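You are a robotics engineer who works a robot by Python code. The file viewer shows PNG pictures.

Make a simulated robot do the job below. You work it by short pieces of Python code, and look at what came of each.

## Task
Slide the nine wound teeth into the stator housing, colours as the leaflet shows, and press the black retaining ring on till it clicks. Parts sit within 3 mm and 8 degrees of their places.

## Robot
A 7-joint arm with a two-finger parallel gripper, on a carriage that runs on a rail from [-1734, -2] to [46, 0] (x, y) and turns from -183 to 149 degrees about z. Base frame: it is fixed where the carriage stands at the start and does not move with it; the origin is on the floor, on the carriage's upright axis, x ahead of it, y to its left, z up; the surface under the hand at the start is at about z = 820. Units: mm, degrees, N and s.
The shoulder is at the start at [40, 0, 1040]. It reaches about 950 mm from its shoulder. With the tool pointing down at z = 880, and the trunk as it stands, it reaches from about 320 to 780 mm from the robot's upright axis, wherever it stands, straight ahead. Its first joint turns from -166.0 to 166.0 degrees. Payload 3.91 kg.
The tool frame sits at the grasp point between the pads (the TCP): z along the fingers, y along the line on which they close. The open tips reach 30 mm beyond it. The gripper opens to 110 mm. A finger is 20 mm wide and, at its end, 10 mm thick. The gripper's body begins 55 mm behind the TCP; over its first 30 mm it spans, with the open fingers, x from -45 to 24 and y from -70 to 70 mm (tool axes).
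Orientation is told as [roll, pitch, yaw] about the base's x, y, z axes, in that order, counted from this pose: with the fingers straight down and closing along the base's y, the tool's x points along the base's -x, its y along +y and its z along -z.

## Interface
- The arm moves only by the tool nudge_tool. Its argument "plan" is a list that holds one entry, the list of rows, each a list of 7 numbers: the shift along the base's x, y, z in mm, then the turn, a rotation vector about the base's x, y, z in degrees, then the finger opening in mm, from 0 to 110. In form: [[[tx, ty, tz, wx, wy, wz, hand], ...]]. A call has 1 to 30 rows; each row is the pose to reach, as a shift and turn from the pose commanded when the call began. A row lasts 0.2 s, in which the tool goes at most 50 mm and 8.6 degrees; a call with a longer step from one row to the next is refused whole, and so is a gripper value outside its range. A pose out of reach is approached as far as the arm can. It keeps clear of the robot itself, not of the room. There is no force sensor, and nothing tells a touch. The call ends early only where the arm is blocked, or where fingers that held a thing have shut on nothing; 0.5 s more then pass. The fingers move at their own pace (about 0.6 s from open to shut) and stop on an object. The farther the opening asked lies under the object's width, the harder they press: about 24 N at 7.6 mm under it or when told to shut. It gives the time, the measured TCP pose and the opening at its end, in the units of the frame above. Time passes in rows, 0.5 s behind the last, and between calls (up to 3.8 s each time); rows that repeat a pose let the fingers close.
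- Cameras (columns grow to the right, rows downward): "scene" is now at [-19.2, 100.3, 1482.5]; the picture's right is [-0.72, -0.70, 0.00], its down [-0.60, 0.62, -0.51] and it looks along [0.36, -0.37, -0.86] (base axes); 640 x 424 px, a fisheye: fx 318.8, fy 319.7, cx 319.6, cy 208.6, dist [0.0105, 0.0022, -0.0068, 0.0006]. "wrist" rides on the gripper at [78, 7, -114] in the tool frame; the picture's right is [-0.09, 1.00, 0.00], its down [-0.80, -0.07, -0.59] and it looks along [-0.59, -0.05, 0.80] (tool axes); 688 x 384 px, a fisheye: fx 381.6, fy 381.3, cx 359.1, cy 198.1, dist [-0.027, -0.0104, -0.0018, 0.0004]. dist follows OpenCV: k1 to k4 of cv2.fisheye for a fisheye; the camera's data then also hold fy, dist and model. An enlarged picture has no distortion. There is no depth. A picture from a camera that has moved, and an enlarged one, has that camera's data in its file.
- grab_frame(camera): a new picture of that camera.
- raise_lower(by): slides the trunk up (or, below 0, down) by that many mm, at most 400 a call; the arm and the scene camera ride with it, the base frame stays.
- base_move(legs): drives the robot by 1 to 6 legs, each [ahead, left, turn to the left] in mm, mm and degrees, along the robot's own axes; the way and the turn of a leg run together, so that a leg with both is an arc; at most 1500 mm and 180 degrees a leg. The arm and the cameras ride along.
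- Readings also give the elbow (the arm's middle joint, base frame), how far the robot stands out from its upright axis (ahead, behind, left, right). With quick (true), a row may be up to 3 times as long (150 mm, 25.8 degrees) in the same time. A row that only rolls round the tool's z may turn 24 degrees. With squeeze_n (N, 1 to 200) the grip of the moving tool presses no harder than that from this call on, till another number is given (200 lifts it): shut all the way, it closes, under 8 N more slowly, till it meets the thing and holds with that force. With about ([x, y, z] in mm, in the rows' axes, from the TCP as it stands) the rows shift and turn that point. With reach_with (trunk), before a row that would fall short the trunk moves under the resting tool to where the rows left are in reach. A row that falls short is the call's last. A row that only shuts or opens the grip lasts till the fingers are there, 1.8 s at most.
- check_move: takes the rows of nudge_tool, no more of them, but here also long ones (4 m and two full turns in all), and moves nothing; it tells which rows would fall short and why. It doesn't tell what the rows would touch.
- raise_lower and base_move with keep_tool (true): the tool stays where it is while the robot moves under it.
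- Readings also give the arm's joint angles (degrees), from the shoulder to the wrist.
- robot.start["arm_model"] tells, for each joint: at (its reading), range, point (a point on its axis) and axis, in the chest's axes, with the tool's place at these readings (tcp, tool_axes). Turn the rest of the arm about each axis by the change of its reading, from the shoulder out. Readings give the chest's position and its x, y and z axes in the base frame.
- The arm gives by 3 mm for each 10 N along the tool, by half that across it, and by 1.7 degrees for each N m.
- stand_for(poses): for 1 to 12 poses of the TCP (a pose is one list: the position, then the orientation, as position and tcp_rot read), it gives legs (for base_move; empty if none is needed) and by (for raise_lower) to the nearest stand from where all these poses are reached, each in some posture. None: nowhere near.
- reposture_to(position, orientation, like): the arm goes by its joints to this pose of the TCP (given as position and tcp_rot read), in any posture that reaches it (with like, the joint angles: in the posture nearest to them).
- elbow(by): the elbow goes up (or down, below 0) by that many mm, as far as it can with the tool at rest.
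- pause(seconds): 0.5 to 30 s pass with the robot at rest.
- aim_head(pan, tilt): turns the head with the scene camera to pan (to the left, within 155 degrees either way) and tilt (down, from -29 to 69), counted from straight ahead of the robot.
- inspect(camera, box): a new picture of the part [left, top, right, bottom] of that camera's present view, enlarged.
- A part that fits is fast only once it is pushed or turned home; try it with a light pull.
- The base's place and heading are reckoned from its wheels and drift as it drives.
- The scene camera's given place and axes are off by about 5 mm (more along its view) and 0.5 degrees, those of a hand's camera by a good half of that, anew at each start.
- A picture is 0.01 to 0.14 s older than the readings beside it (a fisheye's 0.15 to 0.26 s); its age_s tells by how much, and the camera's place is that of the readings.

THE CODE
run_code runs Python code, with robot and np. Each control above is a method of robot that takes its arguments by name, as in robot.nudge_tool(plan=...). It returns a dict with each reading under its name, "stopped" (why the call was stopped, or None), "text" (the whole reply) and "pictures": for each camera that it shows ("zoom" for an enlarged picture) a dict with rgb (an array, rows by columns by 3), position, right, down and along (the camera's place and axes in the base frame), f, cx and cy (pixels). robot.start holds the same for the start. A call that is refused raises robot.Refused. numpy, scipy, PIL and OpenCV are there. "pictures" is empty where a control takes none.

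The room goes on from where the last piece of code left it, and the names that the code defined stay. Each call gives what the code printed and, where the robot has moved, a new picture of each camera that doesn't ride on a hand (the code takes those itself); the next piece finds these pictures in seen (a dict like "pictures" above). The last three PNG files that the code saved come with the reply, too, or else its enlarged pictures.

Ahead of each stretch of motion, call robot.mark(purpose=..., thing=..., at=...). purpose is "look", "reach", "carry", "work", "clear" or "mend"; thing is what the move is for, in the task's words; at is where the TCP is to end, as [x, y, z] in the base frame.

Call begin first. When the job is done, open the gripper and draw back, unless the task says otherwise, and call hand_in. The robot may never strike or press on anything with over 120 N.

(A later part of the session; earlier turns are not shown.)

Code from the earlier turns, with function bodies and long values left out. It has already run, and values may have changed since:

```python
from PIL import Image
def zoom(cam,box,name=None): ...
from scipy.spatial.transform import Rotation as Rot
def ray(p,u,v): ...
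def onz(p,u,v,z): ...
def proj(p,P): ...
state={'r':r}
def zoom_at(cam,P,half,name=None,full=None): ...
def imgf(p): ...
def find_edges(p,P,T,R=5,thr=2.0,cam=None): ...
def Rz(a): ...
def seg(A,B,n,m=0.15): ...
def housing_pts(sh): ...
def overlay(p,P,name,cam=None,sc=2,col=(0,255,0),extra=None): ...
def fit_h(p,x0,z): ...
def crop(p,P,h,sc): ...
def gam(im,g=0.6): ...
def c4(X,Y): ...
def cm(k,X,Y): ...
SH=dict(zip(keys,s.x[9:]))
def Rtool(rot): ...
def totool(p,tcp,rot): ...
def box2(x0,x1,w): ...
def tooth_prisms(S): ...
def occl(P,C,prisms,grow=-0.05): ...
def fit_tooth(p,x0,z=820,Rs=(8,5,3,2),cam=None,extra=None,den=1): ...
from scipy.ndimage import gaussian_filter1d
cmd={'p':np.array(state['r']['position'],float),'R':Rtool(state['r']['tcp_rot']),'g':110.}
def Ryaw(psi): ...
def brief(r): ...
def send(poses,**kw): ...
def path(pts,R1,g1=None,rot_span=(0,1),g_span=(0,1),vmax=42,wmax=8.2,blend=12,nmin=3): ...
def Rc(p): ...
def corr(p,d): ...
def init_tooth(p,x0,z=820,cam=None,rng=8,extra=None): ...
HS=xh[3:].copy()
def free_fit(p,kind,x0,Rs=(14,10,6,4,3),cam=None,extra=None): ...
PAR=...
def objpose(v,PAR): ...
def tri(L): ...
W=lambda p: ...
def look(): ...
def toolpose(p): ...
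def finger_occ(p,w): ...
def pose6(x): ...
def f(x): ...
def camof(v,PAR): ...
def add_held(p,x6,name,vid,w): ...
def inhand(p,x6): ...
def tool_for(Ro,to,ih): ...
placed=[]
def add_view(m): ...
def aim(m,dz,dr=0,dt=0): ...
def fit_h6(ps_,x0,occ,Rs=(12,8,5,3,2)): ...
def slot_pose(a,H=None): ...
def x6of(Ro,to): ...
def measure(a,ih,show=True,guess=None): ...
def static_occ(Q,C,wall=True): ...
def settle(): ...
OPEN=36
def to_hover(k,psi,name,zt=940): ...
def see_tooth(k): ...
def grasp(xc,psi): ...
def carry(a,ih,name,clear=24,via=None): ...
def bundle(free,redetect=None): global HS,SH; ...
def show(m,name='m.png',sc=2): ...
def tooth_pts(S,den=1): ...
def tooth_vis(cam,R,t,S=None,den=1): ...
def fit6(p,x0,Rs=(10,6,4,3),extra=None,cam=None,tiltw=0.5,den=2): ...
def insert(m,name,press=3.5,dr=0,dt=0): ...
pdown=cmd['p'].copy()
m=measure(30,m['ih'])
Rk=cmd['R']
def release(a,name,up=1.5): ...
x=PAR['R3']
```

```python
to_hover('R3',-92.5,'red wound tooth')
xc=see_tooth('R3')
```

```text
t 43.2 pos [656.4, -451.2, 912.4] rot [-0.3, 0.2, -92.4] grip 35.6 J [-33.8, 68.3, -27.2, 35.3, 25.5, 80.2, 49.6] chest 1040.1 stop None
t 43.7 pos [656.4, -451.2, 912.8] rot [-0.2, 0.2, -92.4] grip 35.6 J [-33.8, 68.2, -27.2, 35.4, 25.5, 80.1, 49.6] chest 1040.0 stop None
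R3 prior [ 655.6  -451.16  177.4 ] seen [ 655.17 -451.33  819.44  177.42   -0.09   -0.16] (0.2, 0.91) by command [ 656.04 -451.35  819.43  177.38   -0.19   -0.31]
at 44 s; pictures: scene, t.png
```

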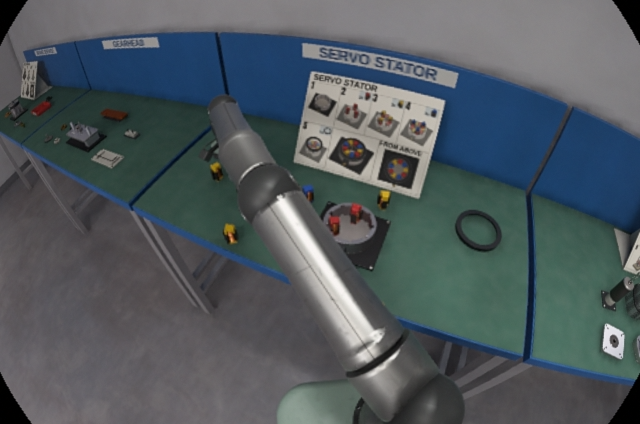

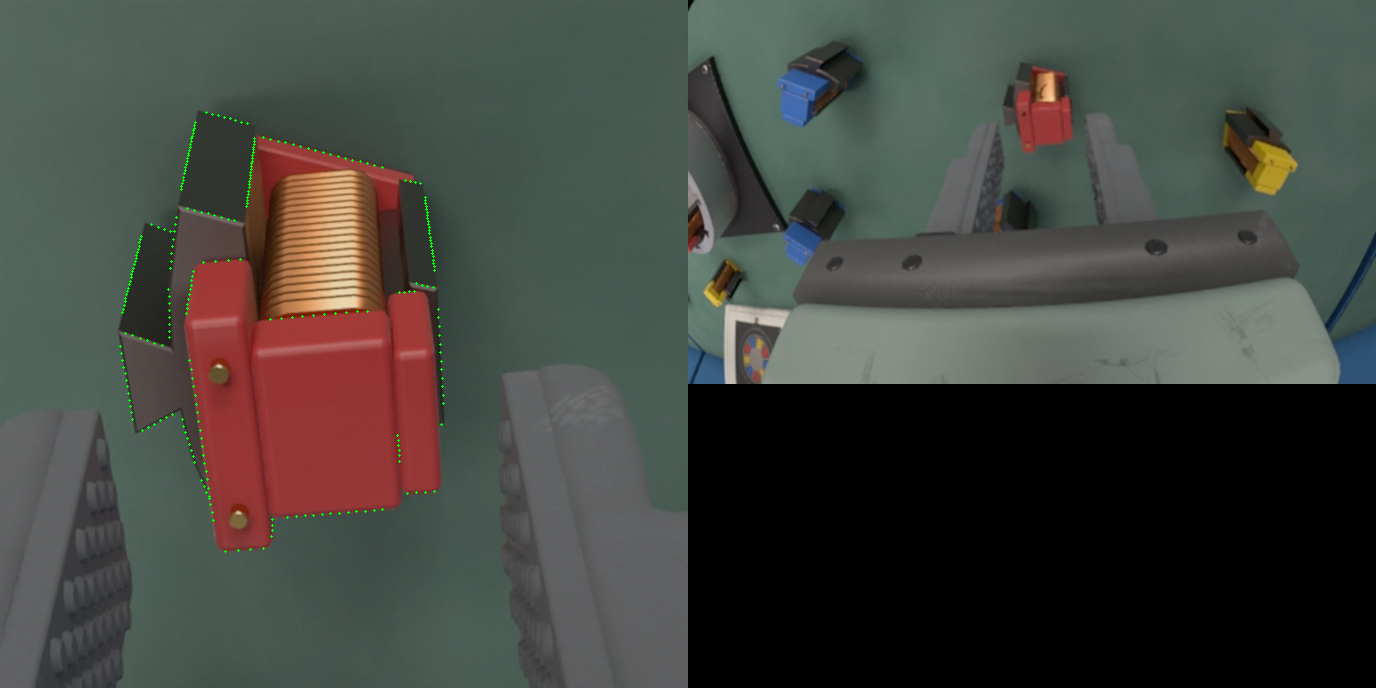

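```python
def path(pts,R1,g1=None,rot_span=(0,1),g_span=(0,1),vmax=45,wmax=8.2,blend=12,nmin=3):
    P=np.vstack([cmd['p']]+[np.array(q,float) for q in pts]);d=np.r_[0,np.cumsum(np.linalg.norm(np.diff(P,axis=0),axis=1))];L=d[-1]
    N=600;s=np.linspace(0,1,N);C=np.stack([np.interp(s*L,d,P[:,i]) for i in range(3)],1);vm=np.full(N-1,float(vmax))
    if len(pts)>1:
        E=np.vstack([2*C[0]-C[:0:-1],C,2*C[-1]-C[-2::-1]]);C=gaussian_filter1d(E,blend/L*N,axis=0)[N-1:2*N-1]
        vm=np.minimum(vm,np.minimum(12+.25*(L-s[1:]*L),18+.25*s[1:]*L))
    rv=Rot.from_matrix(R1@cmd['R'].T).as_rotvec(degrees=True);A=np.linalg.norm(rv)
    ramp=lambda sp:np.clip((s-sp[0])/(sp[1]-sp[0]),0,1)
    a=ramp(rot_span);g1=cmd['g'] if g1 is None else g1;gg=cmd['g']+(g1-cmd['g'])*ramp(g_span)
    cost=np.r_[0,np.cumsum(np.maximum(np.linalg.norm(np.diff(C,axis=0),axis=1)/vm,np.diff(a)*A/wmax))]
    n=nmin
    while True:
        w=np.minimum(1,np.minimum(np.arange(1,n+1)/2.2,(np.arange(n,0,-1)-.3)/2.2))
        if w.sum()>=cost[-1]:break
        n+=1
    idx=np.interp(np.cumsum(w)/w.sum()*cost[-1],cost,np.arange(N));I=np.arange(N)
    out=[(np.array([np.interp(i,I,C[:,j]) for j in range(3)]),Rot.from_rotvec(rv*np.interp(i,I,a),degrees=True).as_matrix()@cmd['R'],np.interp(i,I,gg)) for i in idx]
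    out[-1]=(P[-1],R1,g1);return out
def carry(a,ih,name,z_clear=36,via=None,check=False):
    Rs_,ts=slot_pose(a);R1_,p1=tool_for(Rs_,ts+Rs_@[-.5,0,-.5],ih)
    z=p1[2]+z_clear
    pts=[[*cmd['p'][:2],z-12]]+(via or [])+[[*p1[:2],z],p1]
    d=np.cumsum(np.linalg.norm(np.diff(np.vstack([cmd['p']]+pts),axis=0),axis=1))
    ps=path(pts,R1_,rot_span=(25/d[-1],(d[-2]+3)/d[-1]),blend=7)
    if check: return send(ps,check=True)
    robot.mark(purpose='carry',thing=name,at=list(map(float,p1-[0,0,37.5])))
    for i in range(0,len(ps),30): send(ps[i:i+30])
    settle()
    return measure(a,ih)
ih=grasp(xc,xc[3]+90-360)
m=carry(150,ih,'red wound tooth')
```

```text
t 44.6 pos [655.8, -451.8, 888.8] rot [-0.2, 0.2, -92.4] grip 35.6 J [-33.7, 70.1, -26.7, 35.7, 25.6, 77.9, 49.5] chest 1040.1 stop None
t 45.2 pos [655.8, -451.9, 889.1] rot [-0.2, 0.2, -92.4] grip 23.7 J [-33.7, 70.0, -26.7, 35.8, 25.6, 77.9, 49.5] chest 1040.1 stop None
t 48.7 pos [283.0, -425.7, 941.9] rot [0.1, 0.1, -120.0] grip 23.8 J [-34.1, 26.5, -41.1, 115.2, 23.9, 46.7, 38.0] chest 1040.0 stop None
t 49.2 pos [283.2, -425.4, 942.3] rot [0.1, 0.1, -119.9] grip 23.8 J [-34.1, 26.5, -41.1, 115.2, 23.9, 46.8, 38.0] chest 1040.0 stop None
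tooth [ 283.65 -426.63  871.46  150.04    0.03    0.21] (0.12, 0.97) | housing [ 316.87 -446.52  871.19    0.01   -0.15    0.05] 0.24 202
in slot frame: origin [-1.36 -0.62  0.3 ] dovetail [-1.38 -0.6   4.37] rot [-0.08 -0.23  0.03] | in hand [ 0.67 -0.29 69.26] | tcp-cmd [ 1.99 -1.24 -0.28]
at 49 s; pictures: scene, m.png
```

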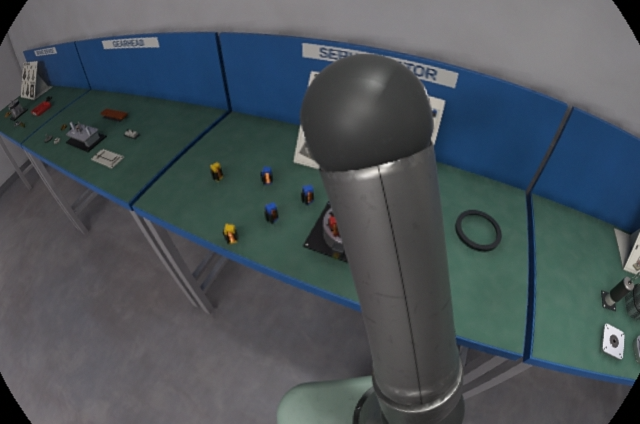

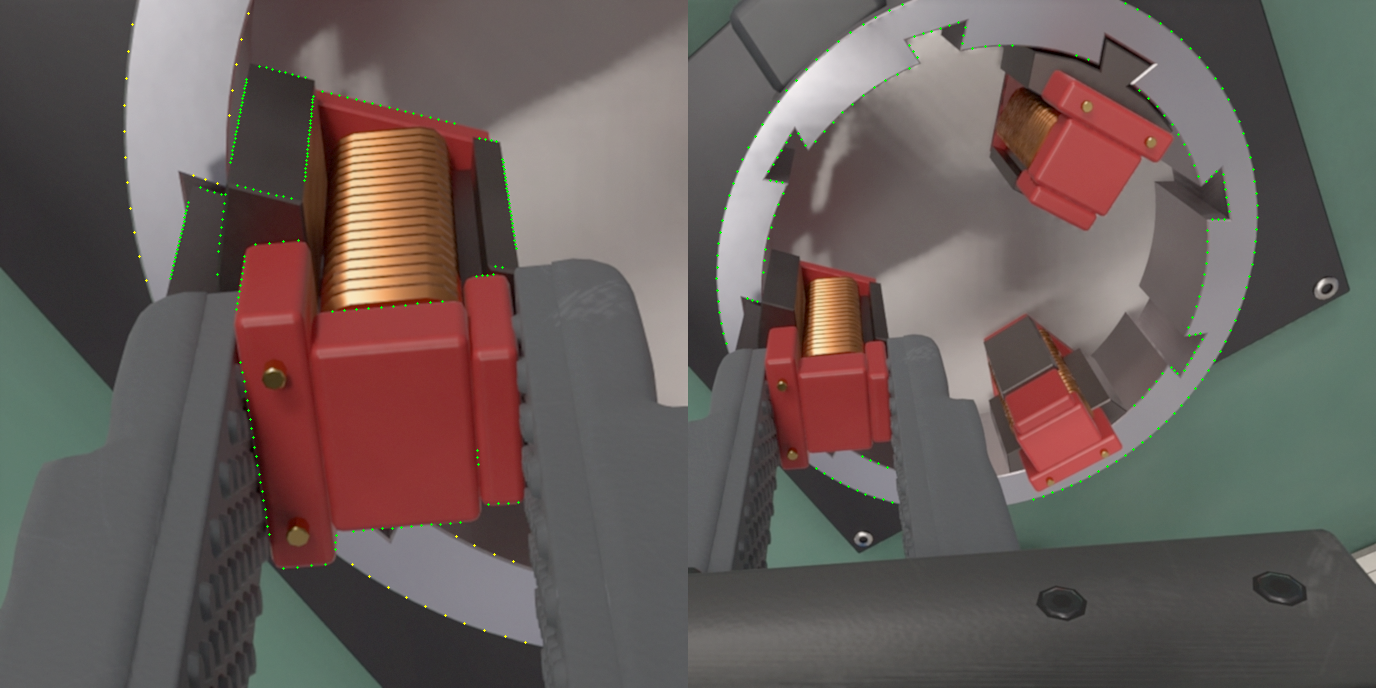

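```python
ok=insert(m,'red wound tooth',press=3,dr=-.2)
m=measure(150,m['ih'])
```

```text
t 50.3 pos [280.6, -426.1, 932.7] rot [0.0, 0.1, -119.9] grip 23.8 J [-33.4, 27.2, -40.4, 115.8, 24.7, 45.5, 37.1] chest 1040.0 stop None
held back -0.23
t 51.5 pos [280.5, -425.8, 903.0] rot [0.3, 0.1, -119.9] grip 23.8 J [-30.9, 30.1, -37.7, 117.0, 27.8, 41.6, 34.5] chest 1040.2 stop None
press 1.97
tooth [ 281.75 -426.46  834.53  150.01   -0.2    -0.08] (0.24, 0.97) | housing [ 316.68 -446.46  870.65   -0.02   -0.3    -0.07] 0.27 185
in slot frame: origin [  0.31   0.02 -35.97] dovetail [  0.31   0.03 -31.96] rot [-0.1  -0.04  0.03] | in hand [ 0.63 -0.28 69.44] | tcp-cmd [ 1.12 -0.84  4.24]
at 52 s; pictures: scene, m.png
```

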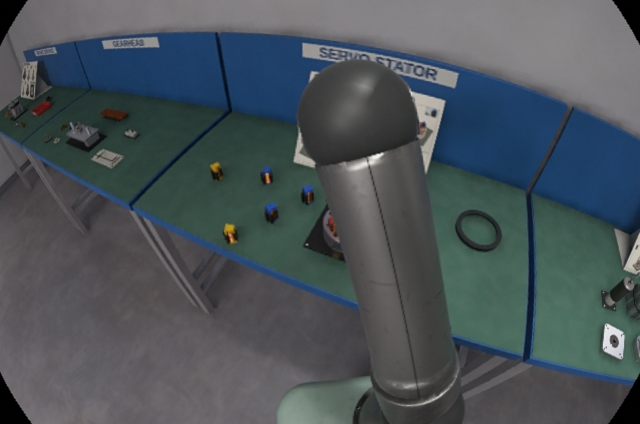

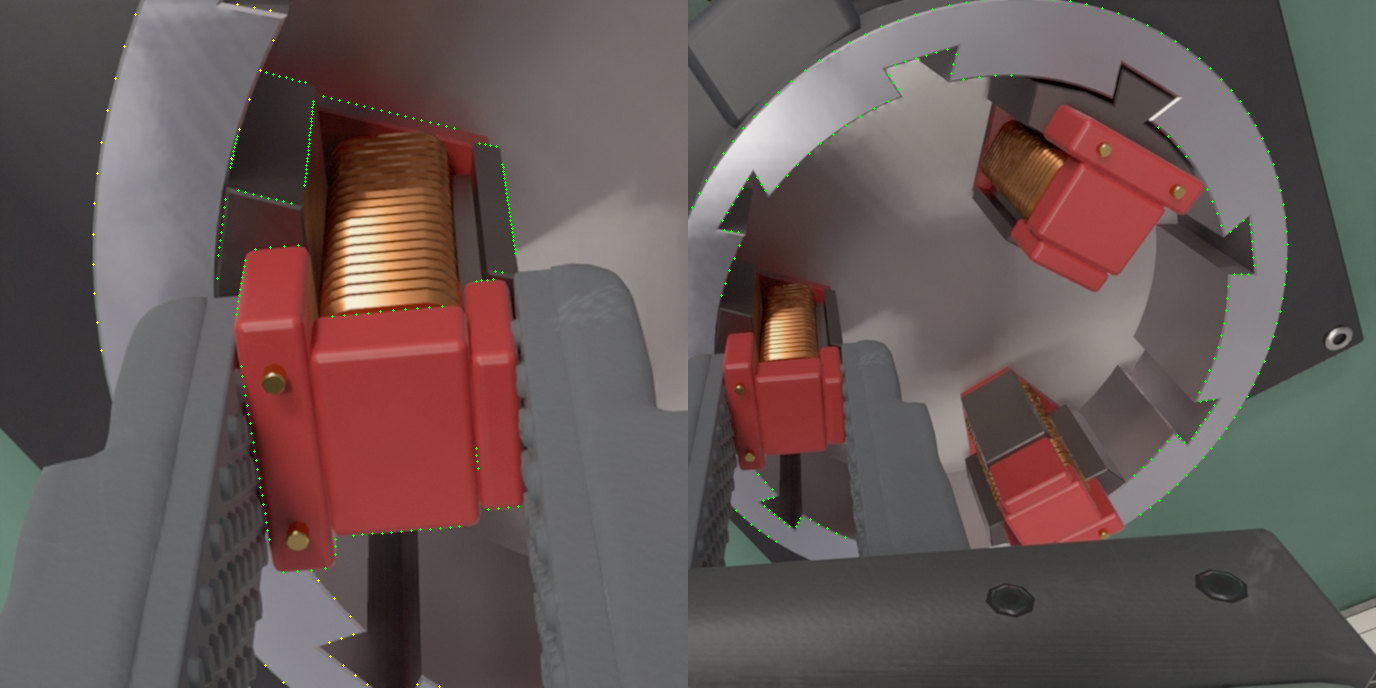

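```python
release(150,'red wound tooth',up=2)
def fetch(k,Rg,name,off=None,zt=942):
    x=PAR[k];to=np.array([x[0],x[1],819.5]);G=to+([0,0,70.6] if off is None else off)
    robot.mark(purpose='reach',thing=name,at=list(map(float,G)))
    pts=[[*cmd['p'][:2],zt],[*G[:2],zt-8],G];d=np.cumsum(np.linalg.norm(np.diff(np.vstack([cmd['p']]+pts),axis=0),axis=1))
    r=send(path(pts,Rg,OPEN,rot_span=(26/d[-1],(d[-2]+5)/d[-1]),blend=8))
    err=np.array(r['position'])-G;print('err',err)
    assert abs(err).max()<3 and not r['stopped']
    r=send([(G,Rg,0)]);assert 22.5<r['grip_width']<24.6
    return Rg.T@Rz(x[2]),Rg.T@(to-G)
ih=fetch('Y2',Ryaw(PAR['Y2'][2]-90),'yellow wound tooth')
m=carry(310,ih,'yellow wound tooth')
```

```text
t 52.3 pos [281.3, -424.4, 903.4] rot [0.0, 0.1, -119.8] grip 35.8 J [-31.2, 30.2, -37.8, 116.9, 27.5, 41.8, 34.8] chest 1040.0 stop None
t 55.8 pos [591.4, -304.4, 889.5] rot [-0.2, 0.0, -66.5] grip 35.8 J [-48.5, 45.4, -22.0, 85.1, 19.2, 53.5, 26.2] chest 1039.6 stop None
err [-0.27 -0.14 -0.6 ]
t 56.3 pos [591.4, -304.5, 889.4] rot [-0.2, 0.0, -66.5] grip 23.6 J [-48.5, 45.4, -22.0, 85.0, 19.2, 53.5, 26.2] chest 1039.6 stop None
t 59.7 pos [342.2, -476.7, 941.3] rot [-0.3, 0.1, -139.9] grip 23.7 J [-34.4, 37.0, -42.7, 100.1, 29.7, 55.1, 58.6] chest 1040.1 stop None
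t 60.2 pos [342.4, -476.6, 941.5] rot [-0.3, 0.1, -139.9] grip 23.7 J [-34.4, 37.0, -42.7, 100.1, 29.7, 55.1, 58.6] chest 1040.1 stop None
tooth [ 343.68 -477.56  870.78  -50.2     0.22    0.21] (0.17, 0.98) | housing [ 317.84 -447.17  870.93   -0.07    0.03   -0.07] 0.39 206
in slot frame: origin [-0.19  0.31 -0.17] dovetail [-0.17  0.28  3.72] rot [-0.09  0.34 -0.13] | in hand [ 0.76 -0.18 70.21] | tcp-cmd [ 2.26 -2.22 -0.31]
at 60 s; pictures: scene, m.png
```

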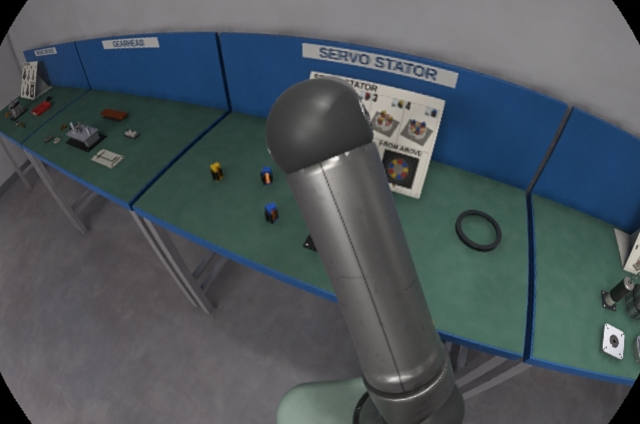

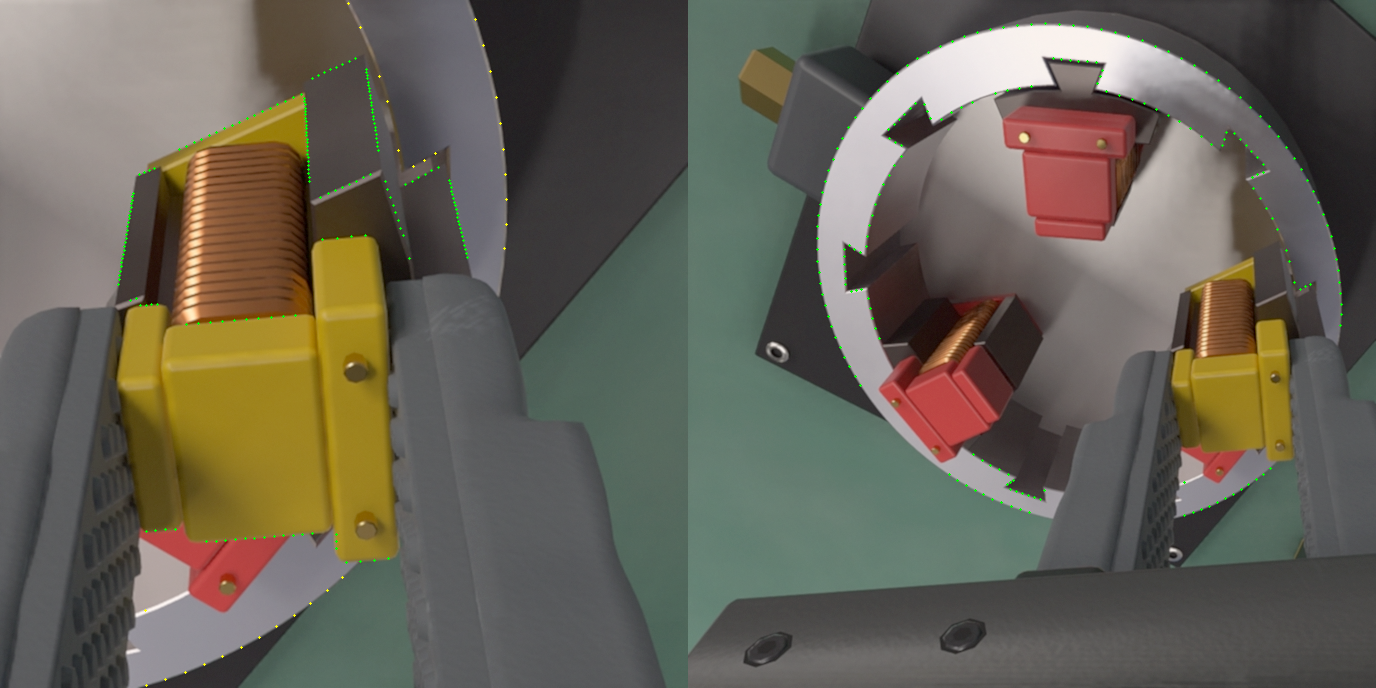

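```python
def check_placed(m,which=None):
    Ro,to=pose6(m['x6']);out={}
    for b in which or list(placed):
        Rb,tb=slot_pose(b,m['H']);t0=tb+Rb@[-.2,0,-37.8]
        p=zoom_at('wrist',t0+[0,0,38],70,None,state['full']);C=W(p)['position'];fo=finger_occ(p,state['r']['grip_width'])
        placed.remove(b)
        try: x6,e,P=fit6(p,x6of(Rb,t0),Rs=(10,7,5),extra=lambda Q:fo(Q)|static_occ(Q,C)|occl((Q-to)@Ro,Ro.T@(C-to),tooth_prisms(SH),0.7),tiltw=2)
        finally: placed.append(b)
        R_,t_=pose6(x6);out[b]=Rb.T@(t_+R_@[12,0,37.6]-tb)-[12,0,0]
        print(b,'core top',out[b],'rot',Rot.from_matrix(Rb.T@R_).as_rotvec(degrees=True),e,len(P))
    return out
check_placed(m,[30,150])
ok=insert(m,'yellow wound tooth',press=3,dr=-.2)
x=PAR['Y3'];print(x)
full=look();Image.fromarray(full['rgb']).save('w.png')
```

```text
30 core top [-0.34 -0.35 -0.08] rot [0.26 0.39 0.22] (0.26, 0.81) 170
150 core top [ 0.38 -0.01  0.05] rot [ 0.14  0.51 -0.06] (0.36, 0.82) 299
t 61.3 pos [341.3, -477.1, 934.6] rot [-0.3, 0.1, -139.9] grip 23.7 J [-34.0, 37.6, -42.2, 100.4, 30.2, 54.2, 58.2] chest 1040.1 stop None
held back 1.82
t 62.5 pos [341.2, -477.6, 904.9] rot [-0.2, 0.1, -139.8] grip 23.7 J [-32.5, 40.1, -40.0, 101.4, 32.3, 50.8, 56.7] chest 1040.3 stop None
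press 4.02
[ 780.82 -493.88   70.11]
at 63 s; pictures: scene, w.png
```

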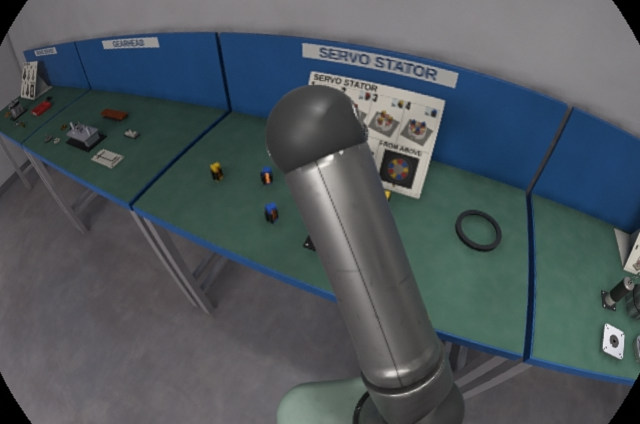

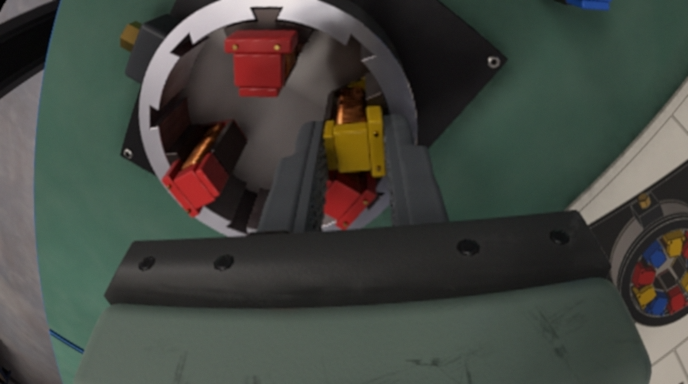

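```python
release(310,'yellow wound tooth',up=2)
m=measure(310,m['ih'],False)
def tilted(to,phi,th,u0,gap=2.3):
    ax=Rz(phi)@[1,0,0];u=Rz(phi-90)@[1,0,0];Rg=Rot.from_rotvec(-th*ax,degrees=True).as_matrix()@Ryaw(phi-90)
    tip=to+u*u0+[0,0,37.64+gap+10*np.sin(np.radians(th))];return Rg,tip-30*Rg[:,2]
x=PAR['Y3'];to=np.array([x[0],x[1],819.5]);Rg,G=tilted(to,x[2],35,2.5);Hv=G-26*Rg[:,2];print(G,Hv,Rg[:,2])
pts=[[*cmd['p'][:2],945],G-62*Rg[:,2],Hv]
ps=path(pts,Rg,OPEN,rot_span=(.06,.9),blend=8)
send(ps,check=True)
```

```text
t 63.1 pos [341.3, -476.8, 902.9] rot [-0.2, 0.1, -139.8] grip 35.5 J [-32.5, 40.1, -40.0, 101.5, 32.3, 50.7, 56.6] chest 1040.0 stop None
tooth [ 342.71 -477.98  832.72  -49.86    0.15    0.22] (0.0, 1.0) | housing [ 317.31 -446.48  871.7    -0.02   -0.14    0.08] 0.49 179
in slot frame: origin [  0.34  -0.68 -39.02] dovetail [  0.36  -0.64 -35.11] rot [0.08 0.31 0.16] | in hand [ 0.2   0.14 70.13] | tcp-cmd [ 1.74 -1.8   0.17]
[ 766.99 -488.88  889.75] [ 752.96 -483.8   911.05] [ 0.54 -0.2  -0.82]
21 every row is in reach
at 63 s; pictures: scene, 210_zoom.png, 211_zoom.png
```

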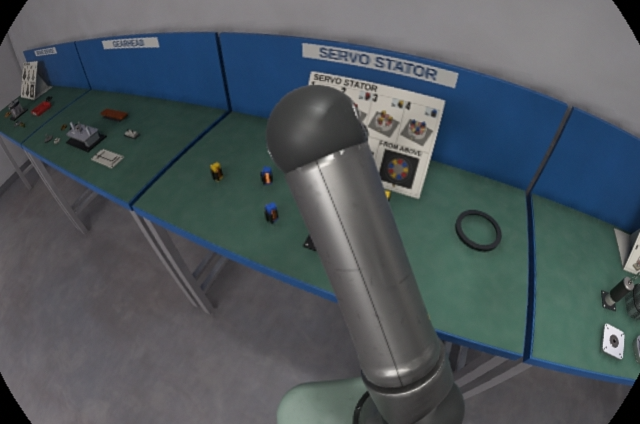

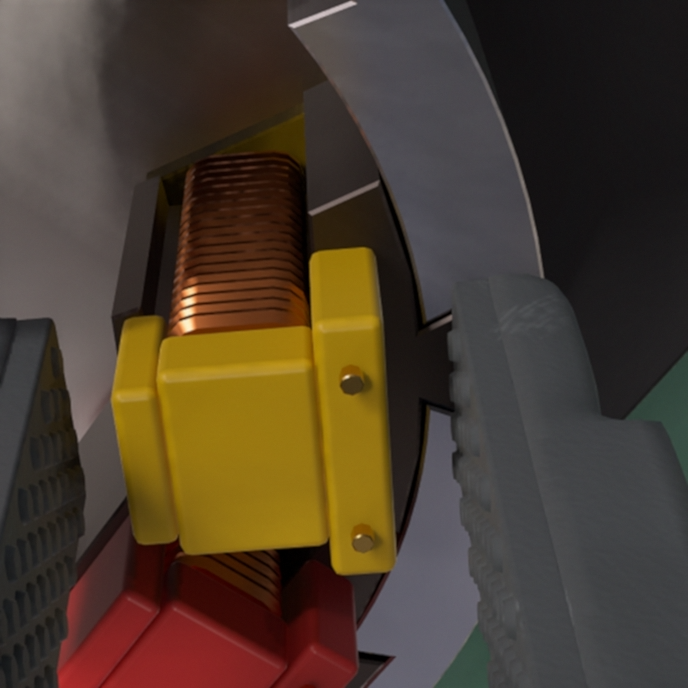

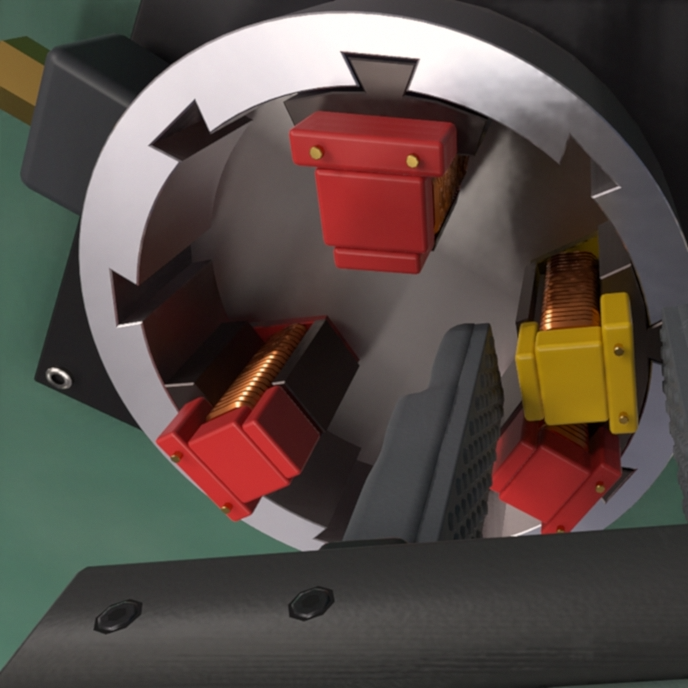

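```python
robot.mark(purpose='reach',thing='yellow wound tooth',at=list(map(float,G)))
send(ps);settle();print(np.array(state['r']['position'])-cmd['p'])
xc=see_tooth('Y3')
```

```text
t 67.6 pos [754.3, -484.3, 912.0] rot [0.2, -34.8, -20.1] grip 35.5 J [-25.9, 64.4, -0.2, 45.9, 15.0, 36.8, -24.6] chest 1039.6 stop None
t 68.1 pos [753.3, -485.6, 912.3] rot [0.1, -34.9, -20.1] grip 35.5 J [-25.9, 64.3, -0.2, 46.0, 15.0, 36.7, -24.6] chest 1039.6 stop None
[ 0.34 -1.8   1.25]
Y3 prior [ 780.82 -493.88   70.11] seen [ 781.7  -493.65  819.05   70.06   -0.03   -0.16] (0.11, 0.91) by command [ 780.53 -492.97  818.67   70.12   -0.22   -0.19]
at 68 s; pictures: scene, t.png
```

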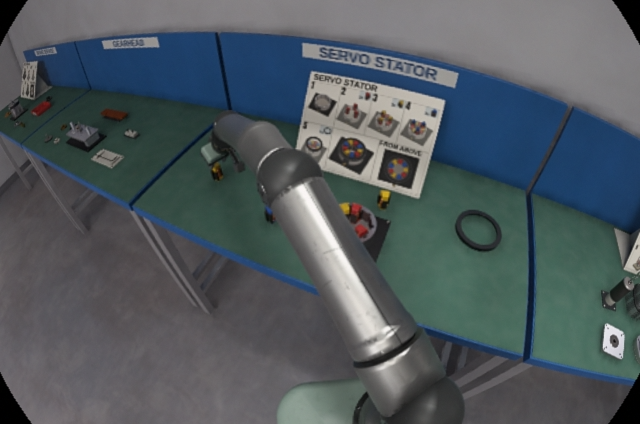

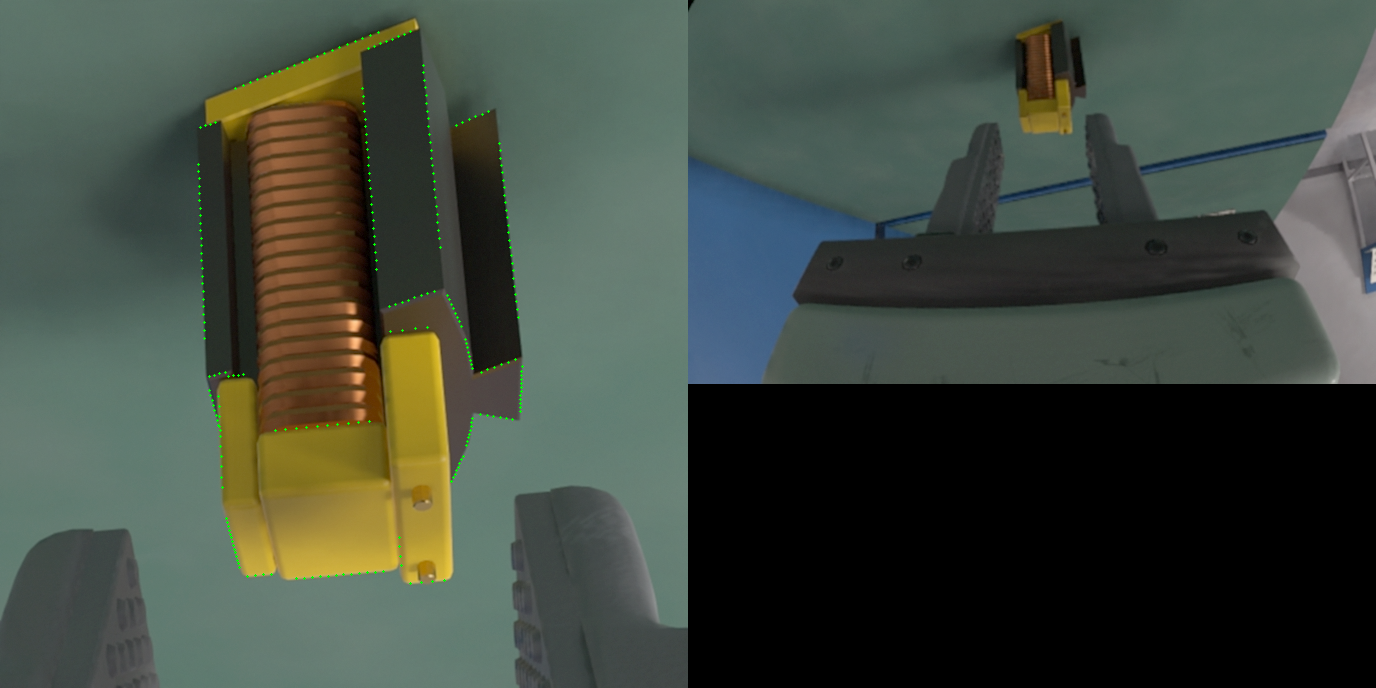

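```python
to=xc[:3];Rg,G=tilted(to,xc[3],35,2.5)
send(path([G],Rg,vmax=14));r=send([(G,Rg,0)])
ih=(Rg.T@Rz(xc[3]),Rg.T@(to-G));print(ih[1])
carry(70,ih,'yellow wound tooth',check=True)
```

```text
t 69.4 pos [768.6, -487.5, 891.7] rot [0.0, -34.9, -20.1] grip 35.5 J [-26.5, 70.1, -0.8, 37.9, 14.6, 38.9, -23.2] chest 1039.7 stop None
t 69.9 pos [768.6, -487.6, 891.7] rot [0.1, -34.9, -20.1] grip 23.5 J [-26.5, 70.1, -0.7, 38.0, 14.6, 38.9, -23.2] chest 1039.6 stop None
[28.25 -0.   65.98]
18 every row is in reach
at 70 s; pictures: scene
```

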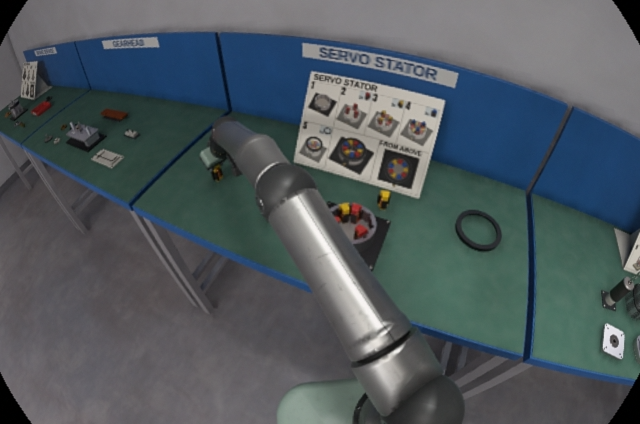

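```python
def held_now(ih):
    full=look();R,t=toolpose(full);Ro=R@ih[0];to=t+R@ih[1];pt=zoom_at('wrist',to+Ro@[6,0,30],75,None,full);fo=finger_occ(pt,state['r']['grip_width'])
    x6,e,P=fit6(pt,x6of(Ro,to),Rs=(28,20,14,10,6,4,3),extra=fo,tiltw=.1);ih2=inhand(pt,x6);print('held',x6,e,ih2[1])
    overlay(pt,P,'t.png',cam=W(pt),sc=1)
    return ih2 if e[1]>.75 else ih
ih=held_now(ih)
m=carry(70,ih,'yellow wound tooth')
```

```text
held [ 781.61 -493.01  819.66   69.98   -0.18   -0.04] (0.12, 0.85) [29.12 -0.26 65.27]
t 73.8 pos [317.2, -404.5, 941.8] rot [0.2, -34.8, -20.1] grip 23.4 J [47.9, 21.8, 47.9, 132.8, 49.9, 11.4, -94.2] chest 1040.3 stop None
t 74.3 pos [317.3, -404.7, 941.5] rot [0.1, -34.8, -20.1] grip 23.4 J [47.9, 21.9, 48.0, 132.8, 49.9, 11.2, -94.2] chest 1040.3 stop None
tooth [ 330.13 -408.92  872.66   69.9     0.55    1.24] (0.46, 0.86) | housing [ 316.07 -445.81  872.42    0.06   -0.01   -0.03] 0.28 155
in slot frame: origin [-0.61 -0.64  0.24] dovetail [-0.61 -0.79  4.27] rot [ 1.39 -0.08 -0.17] | in hand [29.33 -0.17 65.37] | tcp-cmd [ 1.02 -0.05  2.13]
at 74 s; pictures: scene, t.png, m.png
```

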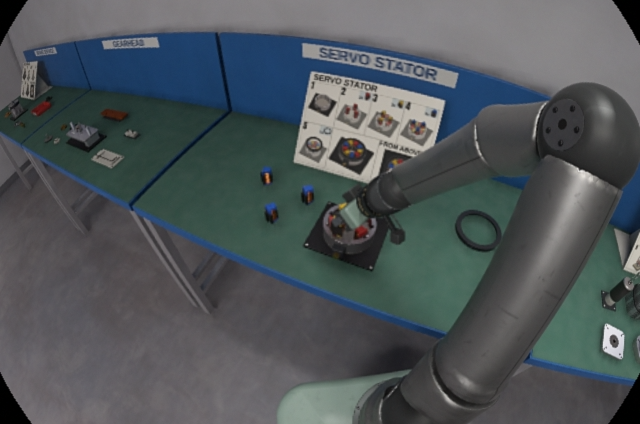

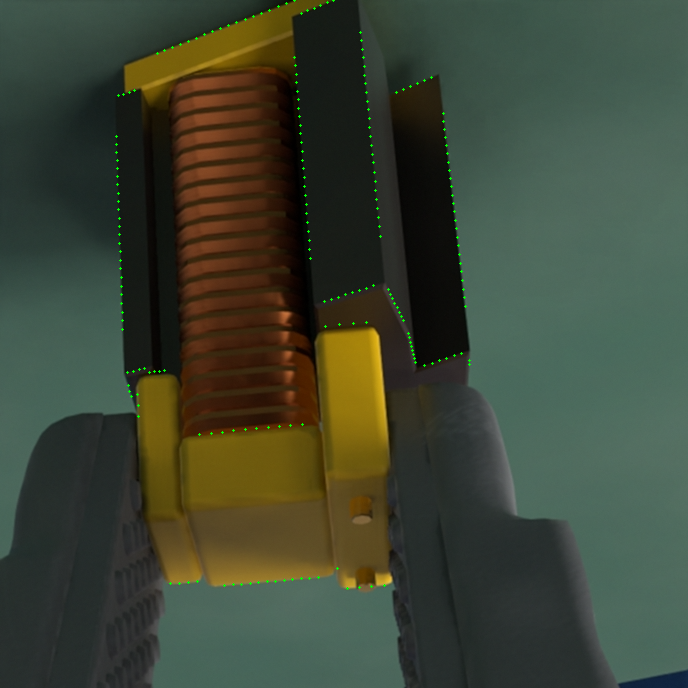

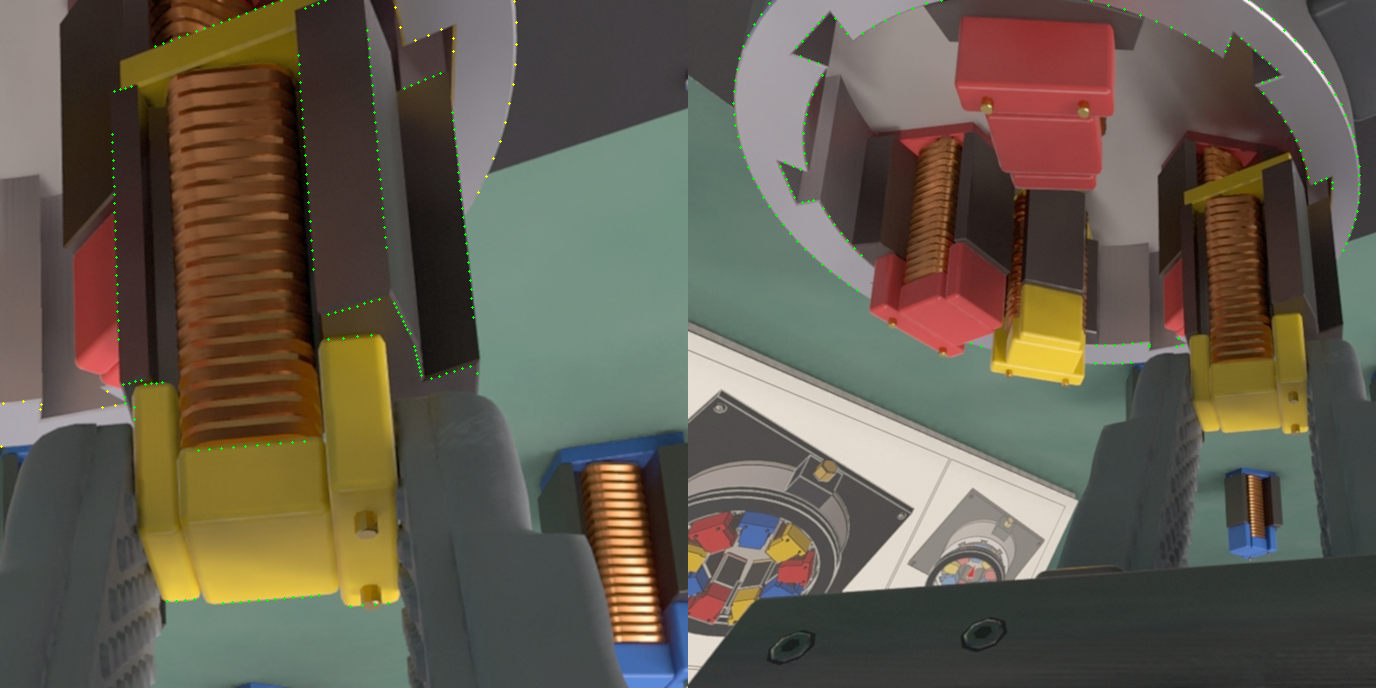

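```python
full=state['full'];R,t=toolpose(full);Ro=R@ih[0];to=t+R@ih[1]
Rs_,ts=slot_pose(70,m['H'])
for hw_ in(85,95):
    pt=zoom_at('wrist',to+Ro@[6,0,24],hw_,None,full);fo=finger_occ(pt,23.4)
    x6,e,P=fit6(pt,x6of(Ro,to),Rs=(10,6,4,3),extra=fo,tiltw=.1);R2,t2=pose6(x6)
    print(e,'dv',Rs_.T@(t2+R2@[18,0,4]-ts)-[18,0,0],Rot.from_matrix(Rs_.T@R2).as_rotvec(degrees=True),inhand(pt,x6)[1])
Image.fromarray(gam(overlay(pt,P,None,cam=W(pt)),.7)).save('z1.png')
zz=zoom_at('scene',ts,15);cs=corr(zz,PAR['cs'])
Ph=housing_pts(HS)[0]@Rz(PAR['H'][3]).T+PAR['H'][:3]
im=overlay(zz,Ph,None,cam=cs,sc=3);Image.fromarray(gam(im[350:1550,400:1600],.7)).save('z2.png')
```

```text
(0.15, 0.87) dv [-0.66 -0.75  4.47] [-0.08  0.21 -0.07] [29.09 -0.24 65.18]
(0.14, 0.87) dv [-0.72 -0.87  4.36] [-0.18  0.21 -0.11] [29.05 -0.3  65.34]
at 74 s; pictures: z1.png, z2.png
```

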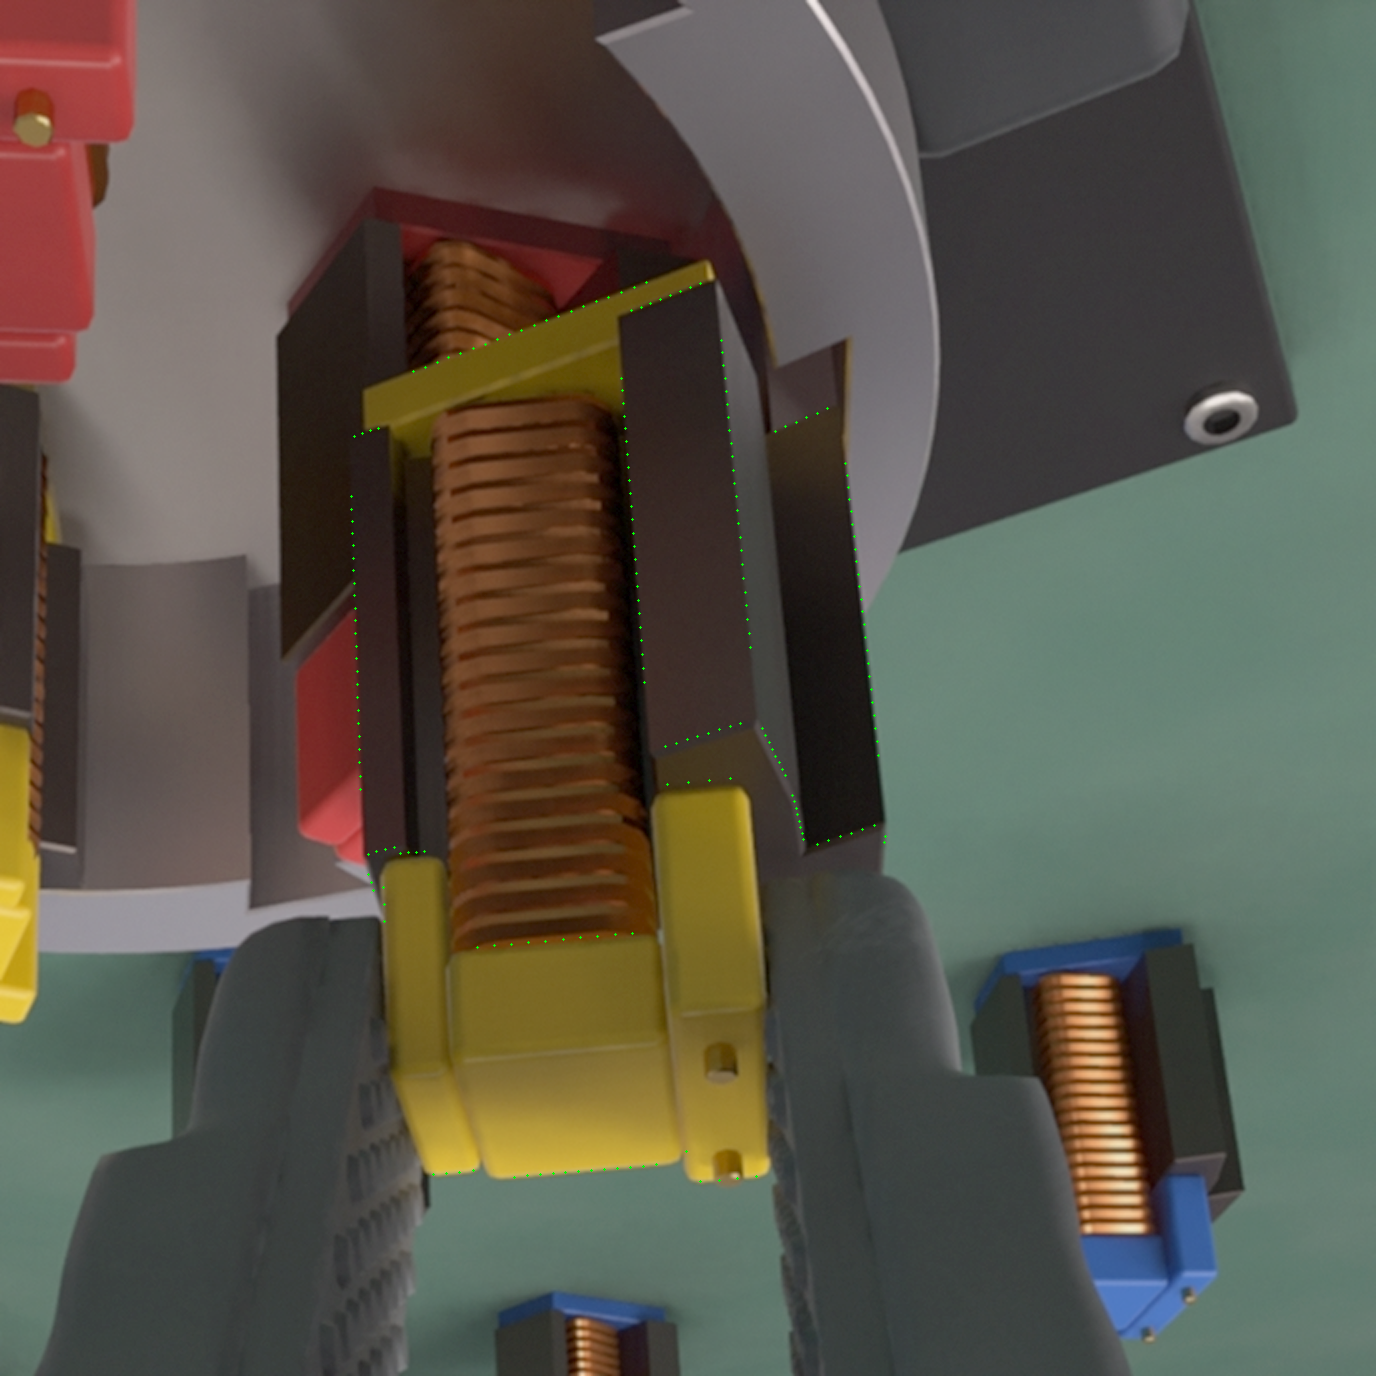

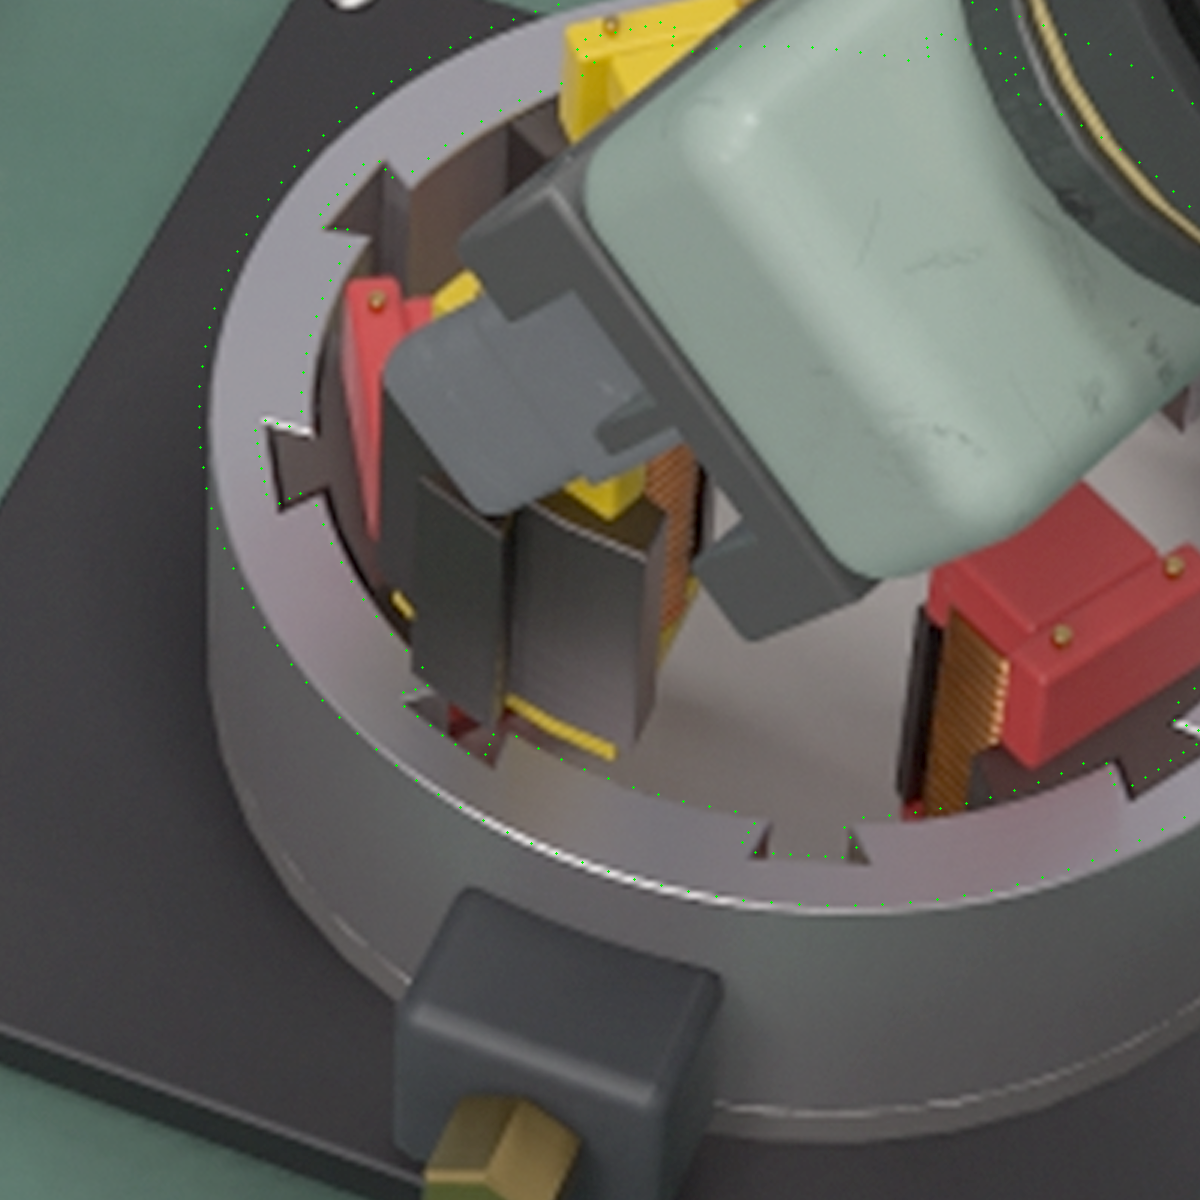

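```python
m['dv']=np.array([-.68,-.8,4.4])
send(path([cmd['p']-[0,0,41]],cmd['R'],vmax=6),check=True)
ok=insert(m,'yellow wound tooth',press=2,dr=-.2)
m=measure(70,ih)
```

```text
9 every row is in reach
t 75.4 pos [315.5, -404.4, 931.4] rot [0.1, -34.8, -20.1] grip 23.4 J [48.9, 24.2, 49.1, 133.2, 50.2, 9.1, -95.7] chest 1040.3 stop None
held back -0.7
t 76.5 pos [317.2, -404.9, 903.4] rot [0.2, -35.1, -20.1] grip 23.5 J [51.1, 31.6, 52.3, 133.8, 49.2, 2.1, -98.5] chest 1040.5 stop None
press 2.2
tooth [ 328.1  -407.88  834.58   70.75    0.59    0.45] (0.28, 0.77) | housing [ 315.92 -445.72  868.79    0.11    0.11   -0.19] 0.28 137
in slot frame: origin [ -0.46   1.5  -34.33] dovetail [ -0.48   1.65 -30.25] rot [ 0.77 -0.24  0.64] | in hand [30.29  0.29 63.57] | tcp-cmd [ 0.84 -0.74  3.37]
at 77 s; pictures: scene, m.png
```

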